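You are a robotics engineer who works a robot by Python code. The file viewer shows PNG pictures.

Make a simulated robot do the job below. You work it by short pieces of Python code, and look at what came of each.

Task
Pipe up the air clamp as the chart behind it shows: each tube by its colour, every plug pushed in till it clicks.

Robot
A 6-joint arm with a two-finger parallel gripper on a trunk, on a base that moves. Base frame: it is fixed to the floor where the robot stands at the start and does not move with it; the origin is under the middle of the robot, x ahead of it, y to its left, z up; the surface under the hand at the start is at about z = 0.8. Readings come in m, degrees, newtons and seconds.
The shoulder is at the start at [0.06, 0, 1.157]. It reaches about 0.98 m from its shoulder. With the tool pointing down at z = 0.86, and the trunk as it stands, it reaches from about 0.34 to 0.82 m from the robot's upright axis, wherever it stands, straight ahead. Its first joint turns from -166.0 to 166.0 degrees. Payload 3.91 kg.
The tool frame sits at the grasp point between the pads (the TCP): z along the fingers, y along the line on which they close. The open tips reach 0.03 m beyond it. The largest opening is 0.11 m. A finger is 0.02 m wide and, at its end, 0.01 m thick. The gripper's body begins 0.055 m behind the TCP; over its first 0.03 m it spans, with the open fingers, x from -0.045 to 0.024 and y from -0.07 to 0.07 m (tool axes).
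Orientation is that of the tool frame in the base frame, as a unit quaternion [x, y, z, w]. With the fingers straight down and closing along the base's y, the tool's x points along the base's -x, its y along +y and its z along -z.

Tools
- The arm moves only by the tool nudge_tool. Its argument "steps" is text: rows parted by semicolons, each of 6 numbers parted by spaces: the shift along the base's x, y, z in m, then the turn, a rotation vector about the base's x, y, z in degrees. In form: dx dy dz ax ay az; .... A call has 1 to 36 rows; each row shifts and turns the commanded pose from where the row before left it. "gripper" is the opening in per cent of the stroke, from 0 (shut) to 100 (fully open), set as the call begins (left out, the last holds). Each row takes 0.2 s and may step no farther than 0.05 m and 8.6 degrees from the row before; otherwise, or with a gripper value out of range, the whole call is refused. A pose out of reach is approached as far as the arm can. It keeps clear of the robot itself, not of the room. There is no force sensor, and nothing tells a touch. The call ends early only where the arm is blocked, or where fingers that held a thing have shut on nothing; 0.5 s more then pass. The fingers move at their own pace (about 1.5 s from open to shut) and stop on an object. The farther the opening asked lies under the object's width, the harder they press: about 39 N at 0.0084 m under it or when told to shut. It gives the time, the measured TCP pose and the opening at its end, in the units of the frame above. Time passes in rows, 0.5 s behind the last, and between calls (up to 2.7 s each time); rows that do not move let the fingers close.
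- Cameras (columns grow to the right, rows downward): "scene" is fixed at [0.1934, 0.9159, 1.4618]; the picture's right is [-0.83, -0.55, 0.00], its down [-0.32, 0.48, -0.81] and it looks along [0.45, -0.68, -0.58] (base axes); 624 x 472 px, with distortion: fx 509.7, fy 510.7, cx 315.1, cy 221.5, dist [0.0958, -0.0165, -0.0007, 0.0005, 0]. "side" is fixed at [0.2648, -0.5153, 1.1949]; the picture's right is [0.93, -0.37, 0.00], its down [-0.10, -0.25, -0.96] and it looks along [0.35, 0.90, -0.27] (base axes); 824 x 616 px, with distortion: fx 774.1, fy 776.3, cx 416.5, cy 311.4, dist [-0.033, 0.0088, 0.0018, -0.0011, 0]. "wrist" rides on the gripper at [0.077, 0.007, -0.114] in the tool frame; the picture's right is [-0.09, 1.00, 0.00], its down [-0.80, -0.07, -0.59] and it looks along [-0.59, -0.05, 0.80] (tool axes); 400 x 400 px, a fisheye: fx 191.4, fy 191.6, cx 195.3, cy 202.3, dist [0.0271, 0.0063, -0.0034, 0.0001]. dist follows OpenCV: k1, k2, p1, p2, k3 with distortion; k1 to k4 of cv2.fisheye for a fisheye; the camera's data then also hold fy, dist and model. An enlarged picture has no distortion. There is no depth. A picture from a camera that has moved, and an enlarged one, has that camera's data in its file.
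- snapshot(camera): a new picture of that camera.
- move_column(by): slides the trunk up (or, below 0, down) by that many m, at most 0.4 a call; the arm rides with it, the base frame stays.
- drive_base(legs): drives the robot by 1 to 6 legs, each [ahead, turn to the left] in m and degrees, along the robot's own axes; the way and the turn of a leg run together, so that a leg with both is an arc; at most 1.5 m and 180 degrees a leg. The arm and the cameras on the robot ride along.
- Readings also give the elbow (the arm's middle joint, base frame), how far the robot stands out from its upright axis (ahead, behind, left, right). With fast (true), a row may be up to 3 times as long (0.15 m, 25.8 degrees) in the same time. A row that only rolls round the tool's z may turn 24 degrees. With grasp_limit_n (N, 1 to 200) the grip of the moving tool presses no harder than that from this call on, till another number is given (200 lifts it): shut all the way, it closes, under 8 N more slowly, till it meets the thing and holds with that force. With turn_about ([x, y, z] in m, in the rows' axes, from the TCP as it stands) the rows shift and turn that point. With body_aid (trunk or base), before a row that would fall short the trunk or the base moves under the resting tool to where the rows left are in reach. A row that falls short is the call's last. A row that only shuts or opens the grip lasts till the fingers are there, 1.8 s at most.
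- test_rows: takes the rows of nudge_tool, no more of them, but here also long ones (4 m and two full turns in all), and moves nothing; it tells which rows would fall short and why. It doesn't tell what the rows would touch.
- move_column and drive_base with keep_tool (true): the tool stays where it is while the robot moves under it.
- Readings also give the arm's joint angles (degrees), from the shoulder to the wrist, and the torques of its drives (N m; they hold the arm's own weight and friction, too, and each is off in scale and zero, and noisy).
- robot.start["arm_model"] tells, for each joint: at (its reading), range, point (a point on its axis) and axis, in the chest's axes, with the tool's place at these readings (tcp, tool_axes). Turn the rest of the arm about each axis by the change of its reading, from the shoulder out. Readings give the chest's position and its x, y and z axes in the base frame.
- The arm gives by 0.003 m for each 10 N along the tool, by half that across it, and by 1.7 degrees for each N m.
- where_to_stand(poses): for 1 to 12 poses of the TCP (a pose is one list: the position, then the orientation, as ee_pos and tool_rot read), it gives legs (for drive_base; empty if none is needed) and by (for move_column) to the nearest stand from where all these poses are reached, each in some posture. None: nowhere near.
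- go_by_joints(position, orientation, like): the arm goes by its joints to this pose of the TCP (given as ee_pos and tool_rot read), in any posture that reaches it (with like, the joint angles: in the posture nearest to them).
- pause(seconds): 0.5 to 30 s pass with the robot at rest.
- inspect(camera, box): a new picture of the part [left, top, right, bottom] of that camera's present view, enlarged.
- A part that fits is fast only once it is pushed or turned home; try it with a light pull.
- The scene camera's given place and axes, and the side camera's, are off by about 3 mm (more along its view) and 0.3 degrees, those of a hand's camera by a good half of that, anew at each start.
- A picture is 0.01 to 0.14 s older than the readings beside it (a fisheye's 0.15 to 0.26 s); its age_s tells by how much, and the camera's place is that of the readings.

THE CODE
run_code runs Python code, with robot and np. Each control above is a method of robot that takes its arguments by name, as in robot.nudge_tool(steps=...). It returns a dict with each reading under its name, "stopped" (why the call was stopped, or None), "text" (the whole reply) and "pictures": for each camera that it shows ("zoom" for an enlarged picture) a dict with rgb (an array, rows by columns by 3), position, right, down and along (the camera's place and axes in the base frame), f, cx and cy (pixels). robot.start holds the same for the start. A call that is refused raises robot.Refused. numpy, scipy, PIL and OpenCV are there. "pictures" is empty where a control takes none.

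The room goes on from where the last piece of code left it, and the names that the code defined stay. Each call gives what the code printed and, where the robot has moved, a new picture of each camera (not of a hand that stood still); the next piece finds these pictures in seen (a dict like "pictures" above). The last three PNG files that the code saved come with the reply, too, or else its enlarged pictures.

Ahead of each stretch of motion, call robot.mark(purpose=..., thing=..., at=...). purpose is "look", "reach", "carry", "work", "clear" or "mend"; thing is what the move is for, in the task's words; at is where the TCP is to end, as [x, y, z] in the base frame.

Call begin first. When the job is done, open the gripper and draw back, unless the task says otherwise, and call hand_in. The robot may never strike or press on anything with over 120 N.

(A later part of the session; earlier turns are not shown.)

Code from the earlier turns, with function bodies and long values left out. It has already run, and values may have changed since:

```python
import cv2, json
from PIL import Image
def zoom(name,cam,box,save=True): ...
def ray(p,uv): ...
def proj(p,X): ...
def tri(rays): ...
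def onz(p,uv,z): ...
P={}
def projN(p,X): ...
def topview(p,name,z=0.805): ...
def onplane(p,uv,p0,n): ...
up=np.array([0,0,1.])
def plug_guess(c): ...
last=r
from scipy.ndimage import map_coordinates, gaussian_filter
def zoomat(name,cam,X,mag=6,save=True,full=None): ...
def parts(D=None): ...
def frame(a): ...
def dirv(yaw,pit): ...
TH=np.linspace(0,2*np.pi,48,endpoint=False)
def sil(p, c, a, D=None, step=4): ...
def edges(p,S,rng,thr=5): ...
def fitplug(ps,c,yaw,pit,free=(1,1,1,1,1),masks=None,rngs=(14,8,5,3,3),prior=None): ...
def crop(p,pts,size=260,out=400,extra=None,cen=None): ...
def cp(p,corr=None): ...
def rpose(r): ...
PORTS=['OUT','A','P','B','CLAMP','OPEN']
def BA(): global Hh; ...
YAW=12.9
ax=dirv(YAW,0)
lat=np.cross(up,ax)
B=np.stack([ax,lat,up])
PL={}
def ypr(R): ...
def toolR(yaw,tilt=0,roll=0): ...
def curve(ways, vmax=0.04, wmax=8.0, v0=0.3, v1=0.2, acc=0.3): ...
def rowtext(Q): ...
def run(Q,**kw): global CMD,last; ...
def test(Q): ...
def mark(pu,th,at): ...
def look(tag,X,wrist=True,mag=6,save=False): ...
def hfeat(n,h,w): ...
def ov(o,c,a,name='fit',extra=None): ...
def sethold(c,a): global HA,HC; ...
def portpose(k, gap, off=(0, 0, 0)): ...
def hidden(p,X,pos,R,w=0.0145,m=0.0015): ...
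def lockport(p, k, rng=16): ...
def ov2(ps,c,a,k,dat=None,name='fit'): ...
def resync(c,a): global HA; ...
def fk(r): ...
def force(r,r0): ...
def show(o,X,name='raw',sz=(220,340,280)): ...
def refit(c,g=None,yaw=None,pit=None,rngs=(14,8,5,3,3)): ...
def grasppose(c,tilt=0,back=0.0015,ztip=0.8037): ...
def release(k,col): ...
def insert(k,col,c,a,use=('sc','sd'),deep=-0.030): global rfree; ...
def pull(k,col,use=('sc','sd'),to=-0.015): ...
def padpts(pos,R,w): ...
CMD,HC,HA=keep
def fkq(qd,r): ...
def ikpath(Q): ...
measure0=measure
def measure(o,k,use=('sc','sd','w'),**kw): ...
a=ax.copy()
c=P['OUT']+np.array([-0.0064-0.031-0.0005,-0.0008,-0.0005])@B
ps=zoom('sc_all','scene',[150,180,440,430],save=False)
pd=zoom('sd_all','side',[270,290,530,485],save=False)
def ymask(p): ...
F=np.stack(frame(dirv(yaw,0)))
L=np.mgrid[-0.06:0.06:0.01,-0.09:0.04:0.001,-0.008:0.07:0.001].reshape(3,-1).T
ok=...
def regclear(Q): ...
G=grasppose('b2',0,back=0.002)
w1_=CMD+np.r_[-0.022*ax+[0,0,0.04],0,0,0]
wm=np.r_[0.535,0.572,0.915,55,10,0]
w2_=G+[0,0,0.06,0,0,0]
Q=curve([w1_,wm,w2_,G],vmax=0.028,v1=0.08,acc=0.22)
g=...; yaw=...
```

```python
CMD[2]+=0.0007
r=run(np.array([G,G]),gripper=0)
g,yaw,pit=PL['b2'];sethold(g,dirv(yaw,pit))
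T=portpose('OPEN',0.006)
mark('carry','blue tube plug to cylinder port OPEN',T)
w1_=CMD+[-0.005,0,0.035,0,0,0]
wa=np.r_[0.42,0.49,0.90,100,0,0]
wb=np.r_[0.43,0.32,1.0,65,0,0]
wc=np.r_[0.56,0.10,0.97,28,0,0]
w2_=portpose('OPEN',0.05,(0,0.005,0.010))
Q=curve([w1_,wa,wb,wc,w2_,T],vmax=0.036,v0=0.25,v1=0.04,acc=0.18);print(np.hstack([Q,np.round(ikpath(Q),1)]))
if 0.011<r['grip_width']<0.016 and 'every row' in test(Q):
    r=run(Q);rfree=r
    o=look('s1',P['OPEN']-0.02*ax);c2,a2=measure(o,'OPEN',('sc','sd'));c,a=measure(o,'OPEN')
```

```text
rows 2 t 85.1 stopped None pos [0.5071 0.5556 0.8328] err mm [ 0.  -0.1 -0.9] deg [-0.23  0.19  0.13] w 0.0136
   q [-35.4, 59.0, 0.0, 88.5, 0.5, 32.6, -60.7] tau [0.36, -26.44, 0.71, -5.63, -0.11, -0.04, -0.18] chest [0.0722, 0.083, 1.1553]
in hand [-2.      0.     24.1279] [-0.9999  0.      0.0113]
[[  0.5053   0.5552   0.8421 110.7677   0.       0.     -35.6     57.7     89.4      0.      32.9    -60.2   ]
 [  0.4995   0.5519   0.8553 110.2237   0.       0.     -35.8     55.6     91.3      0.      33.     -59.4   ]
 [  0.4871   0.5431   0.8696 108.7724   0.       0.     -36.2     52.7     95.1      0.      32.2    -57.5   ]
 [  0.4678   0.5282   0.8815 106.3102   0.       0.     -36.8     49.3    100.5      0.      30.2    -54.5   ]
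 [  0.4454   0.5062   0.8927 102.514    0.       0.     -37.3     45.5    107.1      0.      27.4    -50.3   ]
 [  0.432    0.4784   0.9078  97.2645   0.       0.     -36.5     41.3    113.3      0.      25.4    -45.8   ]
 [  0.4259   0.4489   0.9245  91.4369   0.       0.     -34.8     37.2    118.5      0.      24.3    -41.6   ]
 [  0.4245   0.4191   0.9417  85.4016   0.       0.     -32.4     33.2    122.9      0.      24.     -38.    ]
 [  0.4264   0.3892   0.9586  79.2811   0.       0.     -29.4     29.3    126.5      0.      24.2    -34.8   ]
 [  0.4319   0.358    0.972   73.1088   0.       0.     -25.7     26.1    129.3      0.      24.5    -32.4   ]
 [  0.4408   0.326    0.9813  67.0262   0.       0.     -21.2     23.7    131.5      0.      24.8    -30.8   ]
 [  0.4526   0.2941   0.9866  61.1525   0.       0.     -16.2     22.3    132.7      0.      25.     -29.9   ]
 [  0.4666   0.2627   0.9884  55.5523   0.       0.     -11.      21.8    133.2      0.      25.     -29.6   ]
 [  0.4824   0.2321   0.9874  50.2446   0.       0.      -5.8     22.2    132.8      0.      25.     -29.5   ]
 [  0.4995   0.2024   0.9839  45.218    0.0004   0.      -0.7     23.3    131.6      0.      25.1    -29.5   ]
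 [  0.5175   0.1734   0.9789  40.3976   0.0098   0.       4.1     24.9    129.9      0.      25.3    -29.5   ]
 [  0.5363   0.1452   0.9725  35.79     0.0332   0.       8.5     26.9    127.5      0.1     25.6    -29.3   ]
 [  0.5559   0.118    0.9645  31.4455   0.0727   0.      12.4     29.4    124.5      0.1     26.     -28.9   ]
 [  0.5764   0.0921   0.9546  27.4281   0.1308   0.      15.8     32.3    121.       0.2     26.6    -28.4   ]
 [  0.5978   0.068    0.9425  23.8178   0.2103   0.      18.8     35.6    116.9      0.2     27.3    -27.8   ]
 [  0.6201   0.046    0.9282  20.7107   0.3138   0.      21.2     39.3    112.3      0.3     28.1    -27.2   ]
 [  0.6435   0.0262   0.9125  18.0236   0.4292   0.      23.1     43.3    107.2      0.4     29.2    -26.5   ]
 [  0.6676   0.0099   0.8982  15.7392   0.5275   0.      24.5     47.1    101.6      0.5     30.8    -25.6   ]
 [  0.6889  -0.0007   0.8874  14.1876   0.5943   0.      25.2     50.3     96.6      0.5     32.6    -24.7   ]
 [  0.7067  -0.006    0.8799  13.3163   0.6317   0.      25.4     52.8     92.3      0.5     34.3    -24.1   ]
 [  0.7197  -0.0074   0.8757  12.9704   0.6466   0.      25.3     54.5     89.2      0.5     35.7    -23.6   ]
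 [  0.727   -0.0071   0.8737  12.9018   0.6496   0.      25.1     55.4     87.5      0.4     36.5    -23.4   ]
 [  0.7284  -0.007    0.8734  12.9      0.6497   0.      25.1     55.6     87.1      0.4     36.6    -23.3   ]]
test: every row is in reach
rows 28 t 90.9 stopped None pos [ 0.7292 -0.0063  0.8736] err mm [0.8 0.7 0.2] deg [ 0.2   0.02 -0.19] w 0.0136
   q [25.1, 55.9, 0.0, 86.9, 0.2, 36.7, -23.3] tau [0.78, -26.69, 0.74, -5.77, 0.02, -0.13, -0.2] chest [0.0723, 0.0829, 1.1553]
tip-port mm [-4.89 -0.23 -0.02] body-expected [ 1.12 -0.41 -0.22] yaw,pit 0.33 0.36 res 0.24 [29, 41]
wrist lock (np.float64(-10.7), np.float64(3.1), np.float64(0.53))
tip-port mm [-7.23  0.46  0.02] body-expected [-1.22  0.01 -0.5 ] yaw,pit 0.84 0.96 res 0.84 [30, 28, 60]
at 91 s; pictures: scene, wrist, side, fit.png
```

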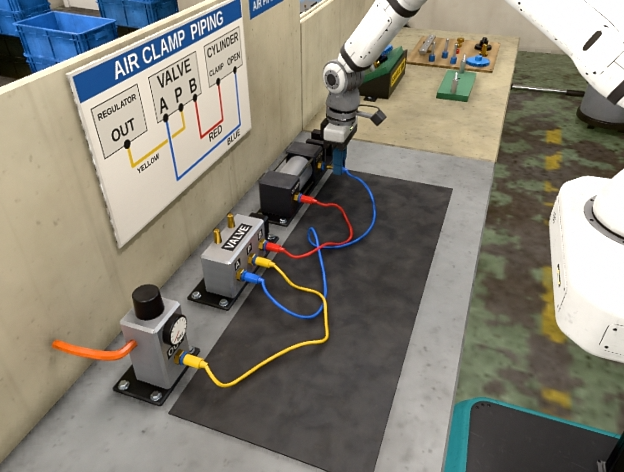

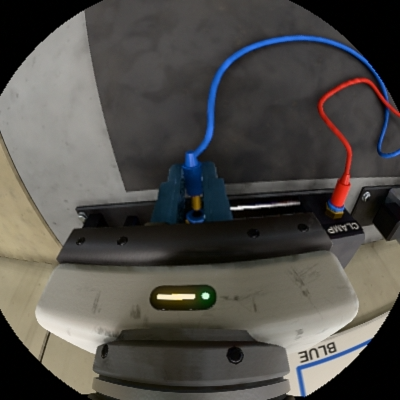

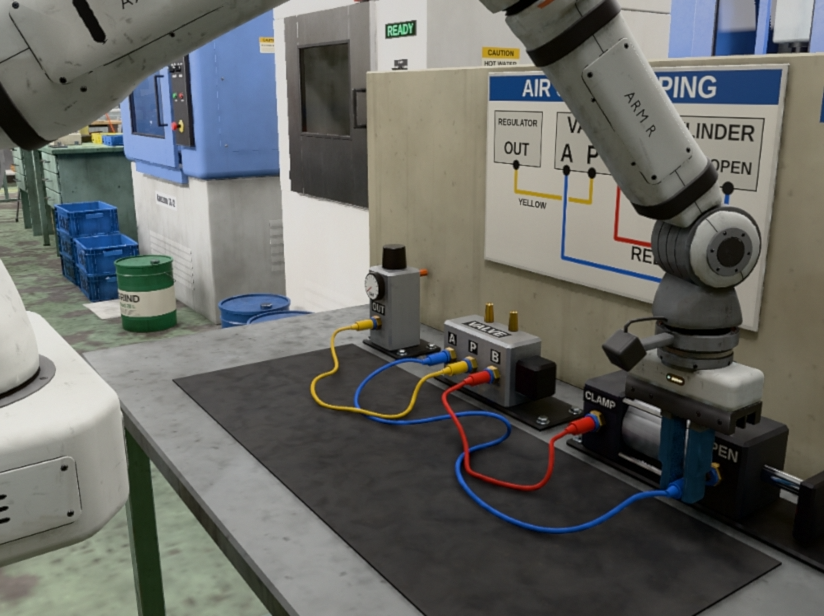

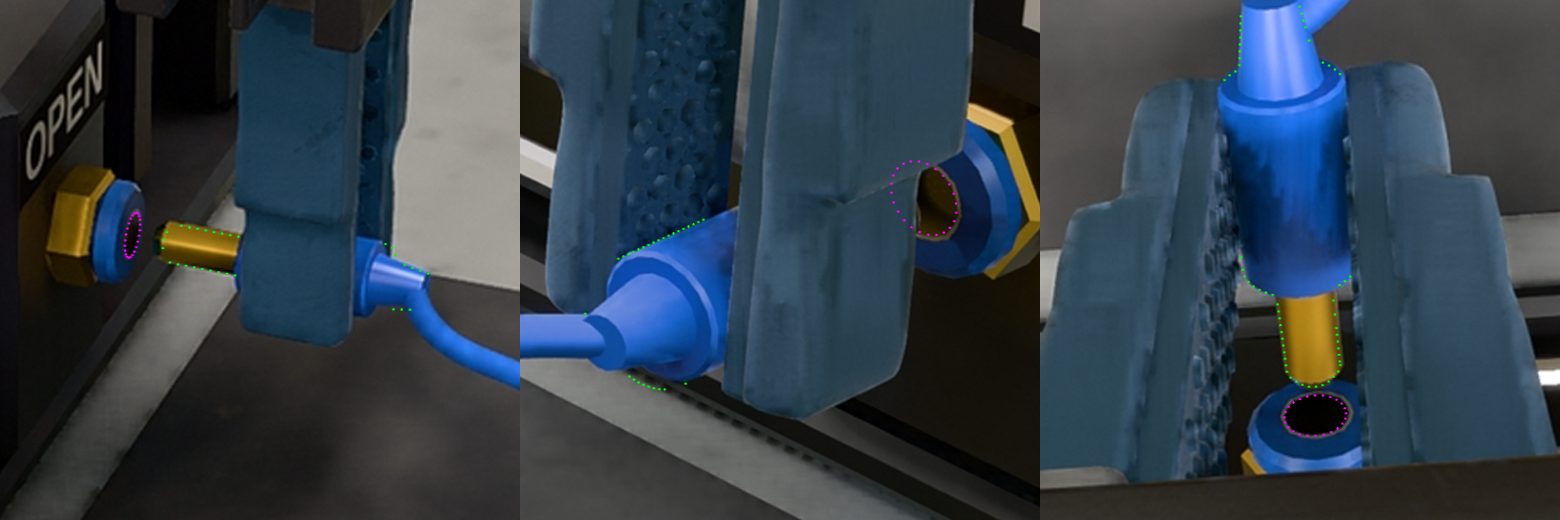

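```python
insert('OPEN','blue',c2-0.0015*ax+0.0001*lat,a2)
```

```text
resync [-0.19 -0.13 -0.02]
rows 5 t 92.2 stopped None pos [ 0.7395 -0.005   0.8736] err mm [-2.5 -1.1  0.2] deg [ 0.07 -0.19 -0.05] w 0.0136
   q [24.6, 57.1, 0.0, 84.1, 0.0, 38.4, -22.6] tau [-2.98, -27.32, 0.73, -7.29, 0.29, -0.9, -0.21] chest [0.0717, 0.0826, 1.1553]
force on plug (along, left, up) [ 5.   3.2 -0.7]
rows 6 t 93.7 stopped None pos [ 0.7516 -0.0011  0.8735] err mm [-11.9  -2.1   0.1] deg [ 0.07 -1.43  0.2 ] w 0.0136
   q [24.0, 59.2, 0.0, 79.4, -0.3, 42.4, -21.7] tau [-9.53, -32.6, 0.6, -16.27, 1.41, -6.49, -0.15] chest [0.0689, 0.0822, 1.1558]
force on plug (along, left, up) [30.6  2.9 -5.7]
tip-port mm [18.27 -0.36  0.23] body-expected [-11.73  -0.07   0.27] yaw,pit -0.54 -0.08 res 0.11 [12, 42]
rows 4 t 94.6 stopped None pos [ 0.7512 -0.0021  0.8736] err mm [2.9 0.3 0.2] deg [-0.04  0.15 -0.09] w 0.0136
   q [24.2, 57.9, 0.0, 82.0, 0.3, 39.3, -22.4] tau [-0.64, -25.41, 0.67, -3.6, 0.11, 1.56, -0.21] chest [0.0724, 0.0845, 1.1558]
force on plug (along, left, up) [-5.9  4.4  2.4]
tip-port mm [17.75 -0.91  1.02] body-expected [ 3.28 -0.34 -0.14] yaw,pit -1.04 2.15 res 0.04 [11, 43]
at 95 s; pictures: scene, wrist, side, fit_push.png, fit.png, raw.png
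```

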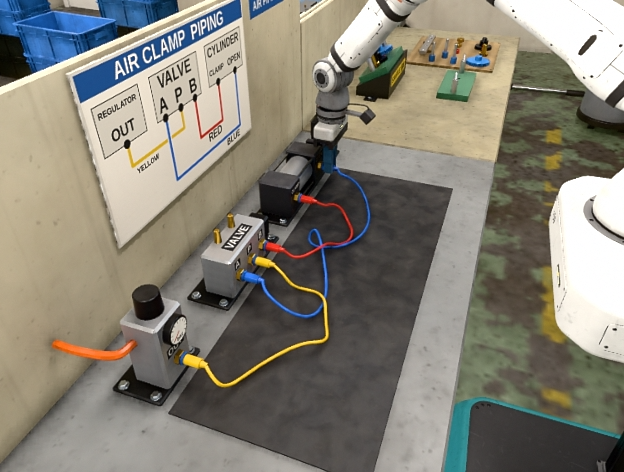

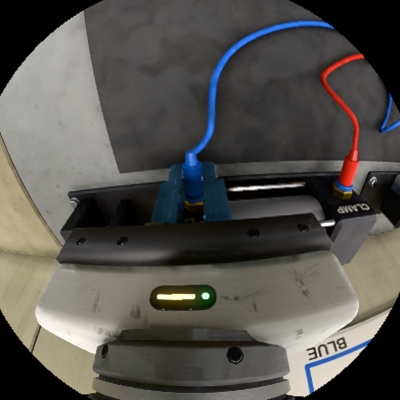

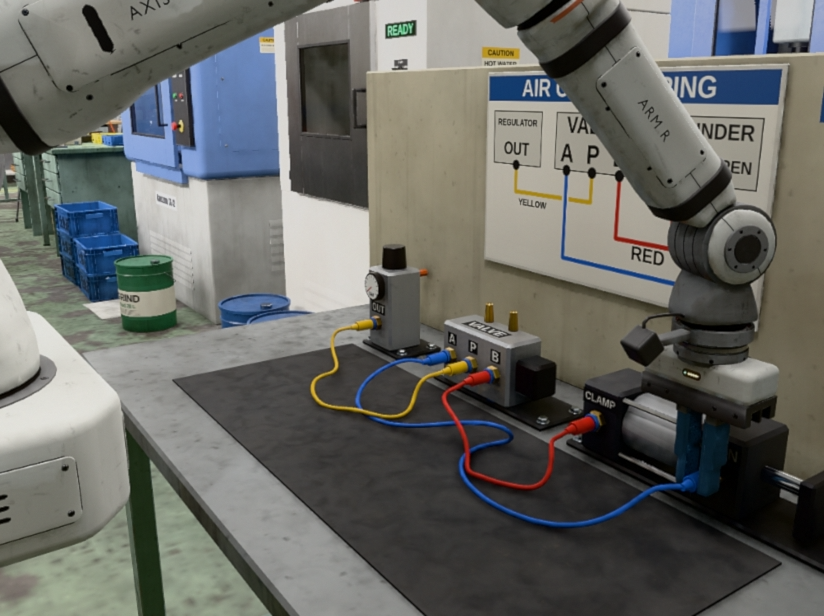

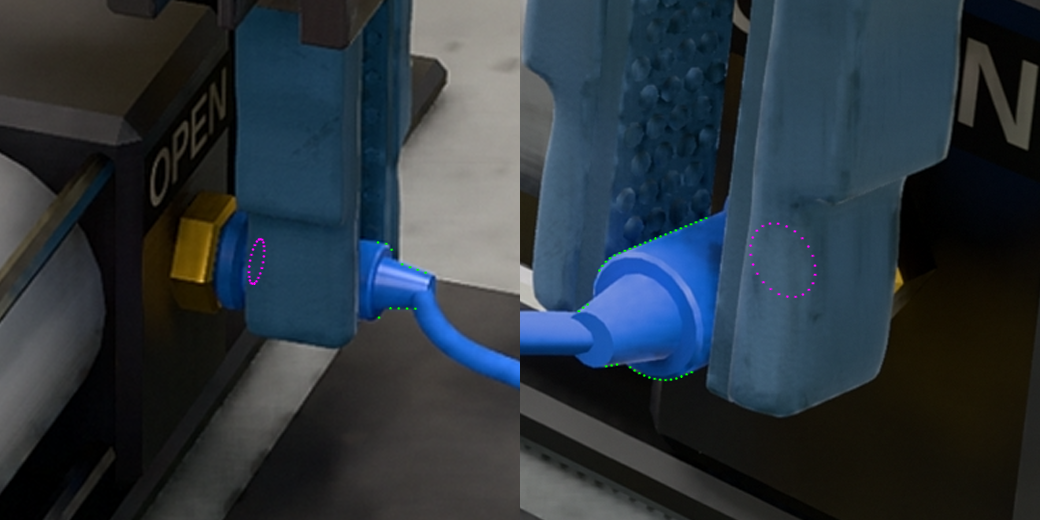

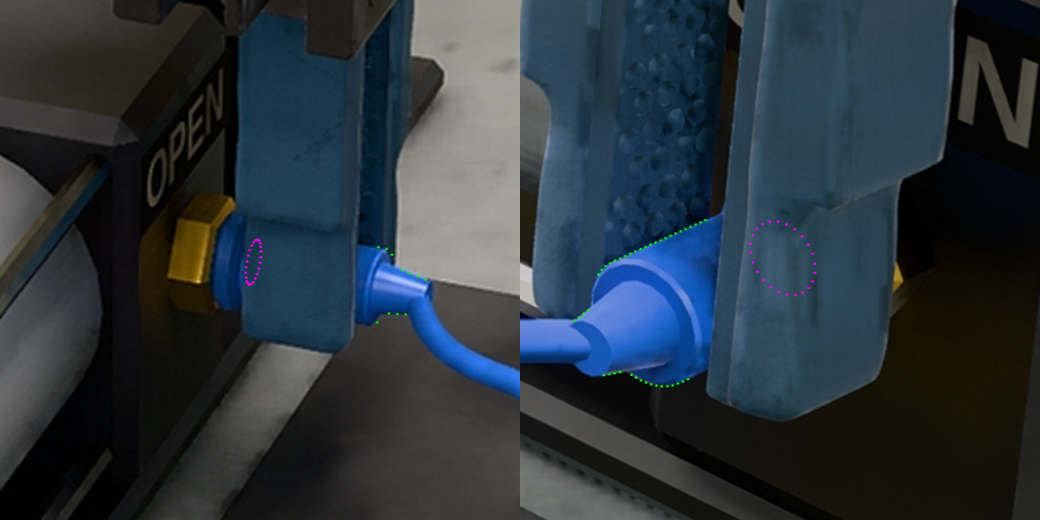

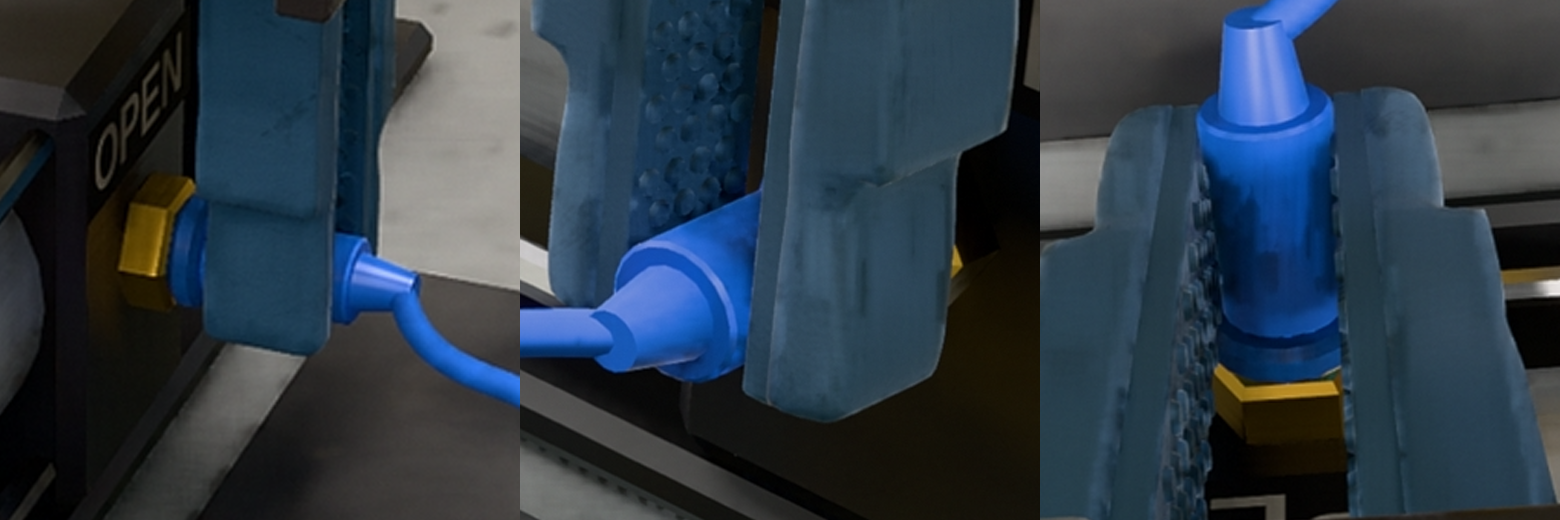

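```python
release('OPEN','blue')
END=np.r_[0.56,-0.01,1.06,YAW,0,0]
mark('clear','piped air clamp',END)
Q=curve([CMD+np.r_[-0.01*ax+[0,0,0.11],0,0,0],END],vmax=0.035,v0=0.25,v1=0.15,acc=0.22)
if last['grip_width']>0.027 and 'every row' in test(Q):
    r=run(Q,gripper=100)
ims=[[],[]]
for k in PORTS:
    o=look('end',P[k]-0.012*ax,wrist=False);ps=[cp(o['sc']),cp(o['sd'])]
    m=lambda S,x:(S[:,7]>0)&(S[:,0]<0.011)
    c,yaw,pit,e,dat=fitplug(ps,P[k]-0.013*ax,YAW,0,masks=[m,m],rngs=(9,6,4,3),prior=[5,5,5,1,3])
    print(k,'tip-port mm',np.round(B@(c+0.031*dirv(yaw,pit)-P[k])*1000,2),round(yaw-YAW,1),round(pit,1),round(e,2))
    for i,p in enumerate(ps):
        X=P[k]-0.008*ax+0.008*up;ims[i].append(crop(p,np.zeros((0,2)),0.085*p['f']/((X-p['position'])@p['along']),270,cen=projN(p,X)[0]))
Image.fromarray(np.vstack([np.hstack(i) for i in ims])).save('final.png')
```

```text
rows 1 t 95.6 stopped None pos [ 0.7519 -0.0006  0.874 ] err mm [0.1 1.  0.6] deg [-0.04  0.15 -0.09] w 0.0314
   q [24.2, 57.9, 0.0, 82.0, 0.3, 39.3, -22.3] tau [0.57, -27.32, 0.67, -6.51, 0.01, 0.08, -0.2] chest [0.0709, 0.0834, 1.1556]
test: every row is in reach
rows 12 t 98.5 stopped None pos [ 0.5589 -0.0104  1.0591] err mm [-1.1 -0.4 -0.9] deg [-0.04  0.37  0.19] w 0.11
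   q [29.4, 19.9, 0.0, 119.4, 0.4, 40.4, -27.6] tau [-0.39, -16.13, 0.76, -6.26, -0.11, -0.08, -0.15] chest [0.0708, 0.0834, 1.1556]
OUT tip-port mm [18.34  0.34  0.09] -0.2 0.3 0.25
A tip-port mm [18.37  0.2   0.23] 0.1 1.3 0.06
P tip-port mm [18.13  0.11  0.35] -0.0 1.1 0.46
B tip-port mm [18.39  0.3   0.25] 0.2 0.7 0.36
CLAMP tip-port mm [18.13 -0.28  0.29] -0.5 0.8 0.01
OPEN tip-port mm [18.04 -0.23  0.32] -0.4 1.4 0.07
at 99 s; pictures: scene, wrist, side, final.png
```

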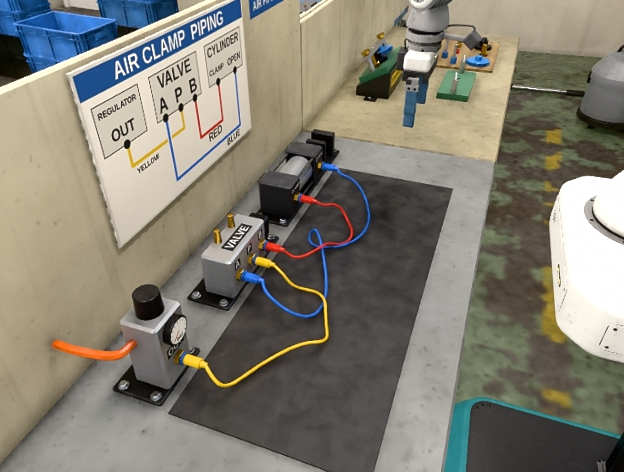

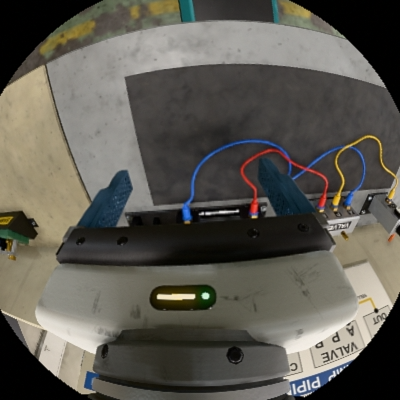

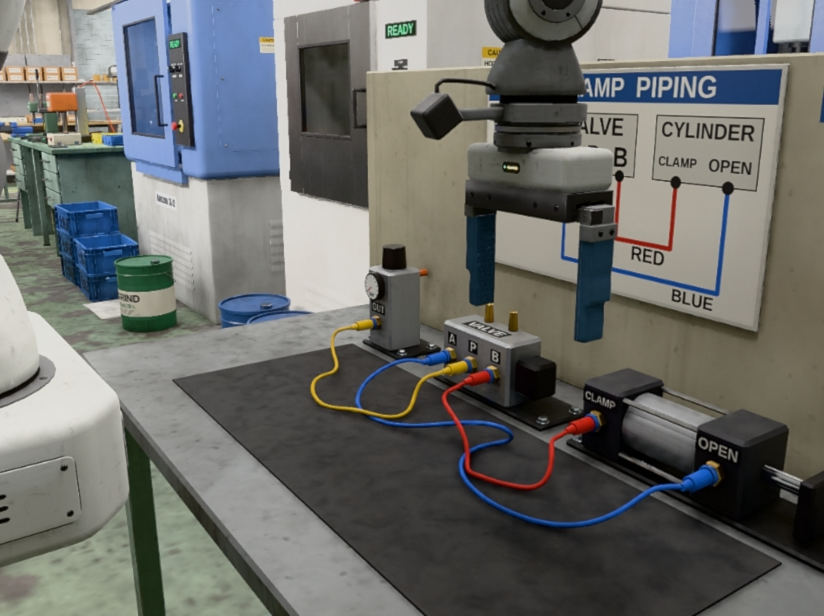

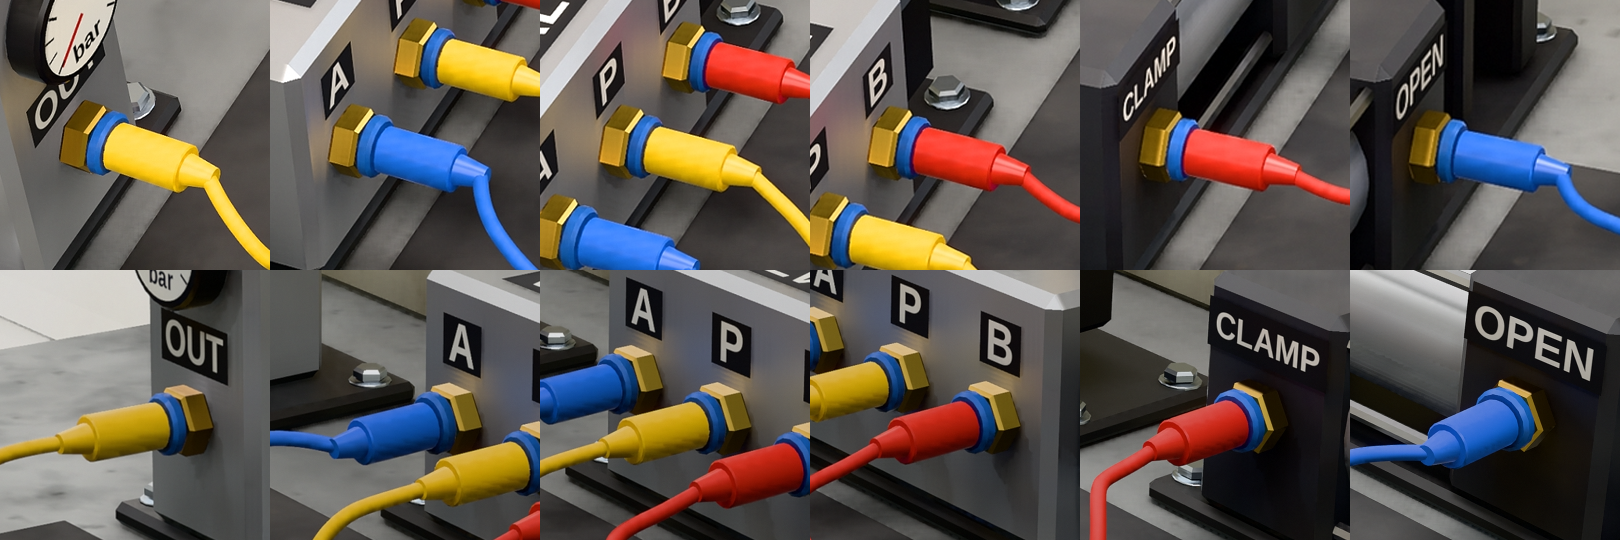

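Request:
hand_in()

```text
Handed in.
```

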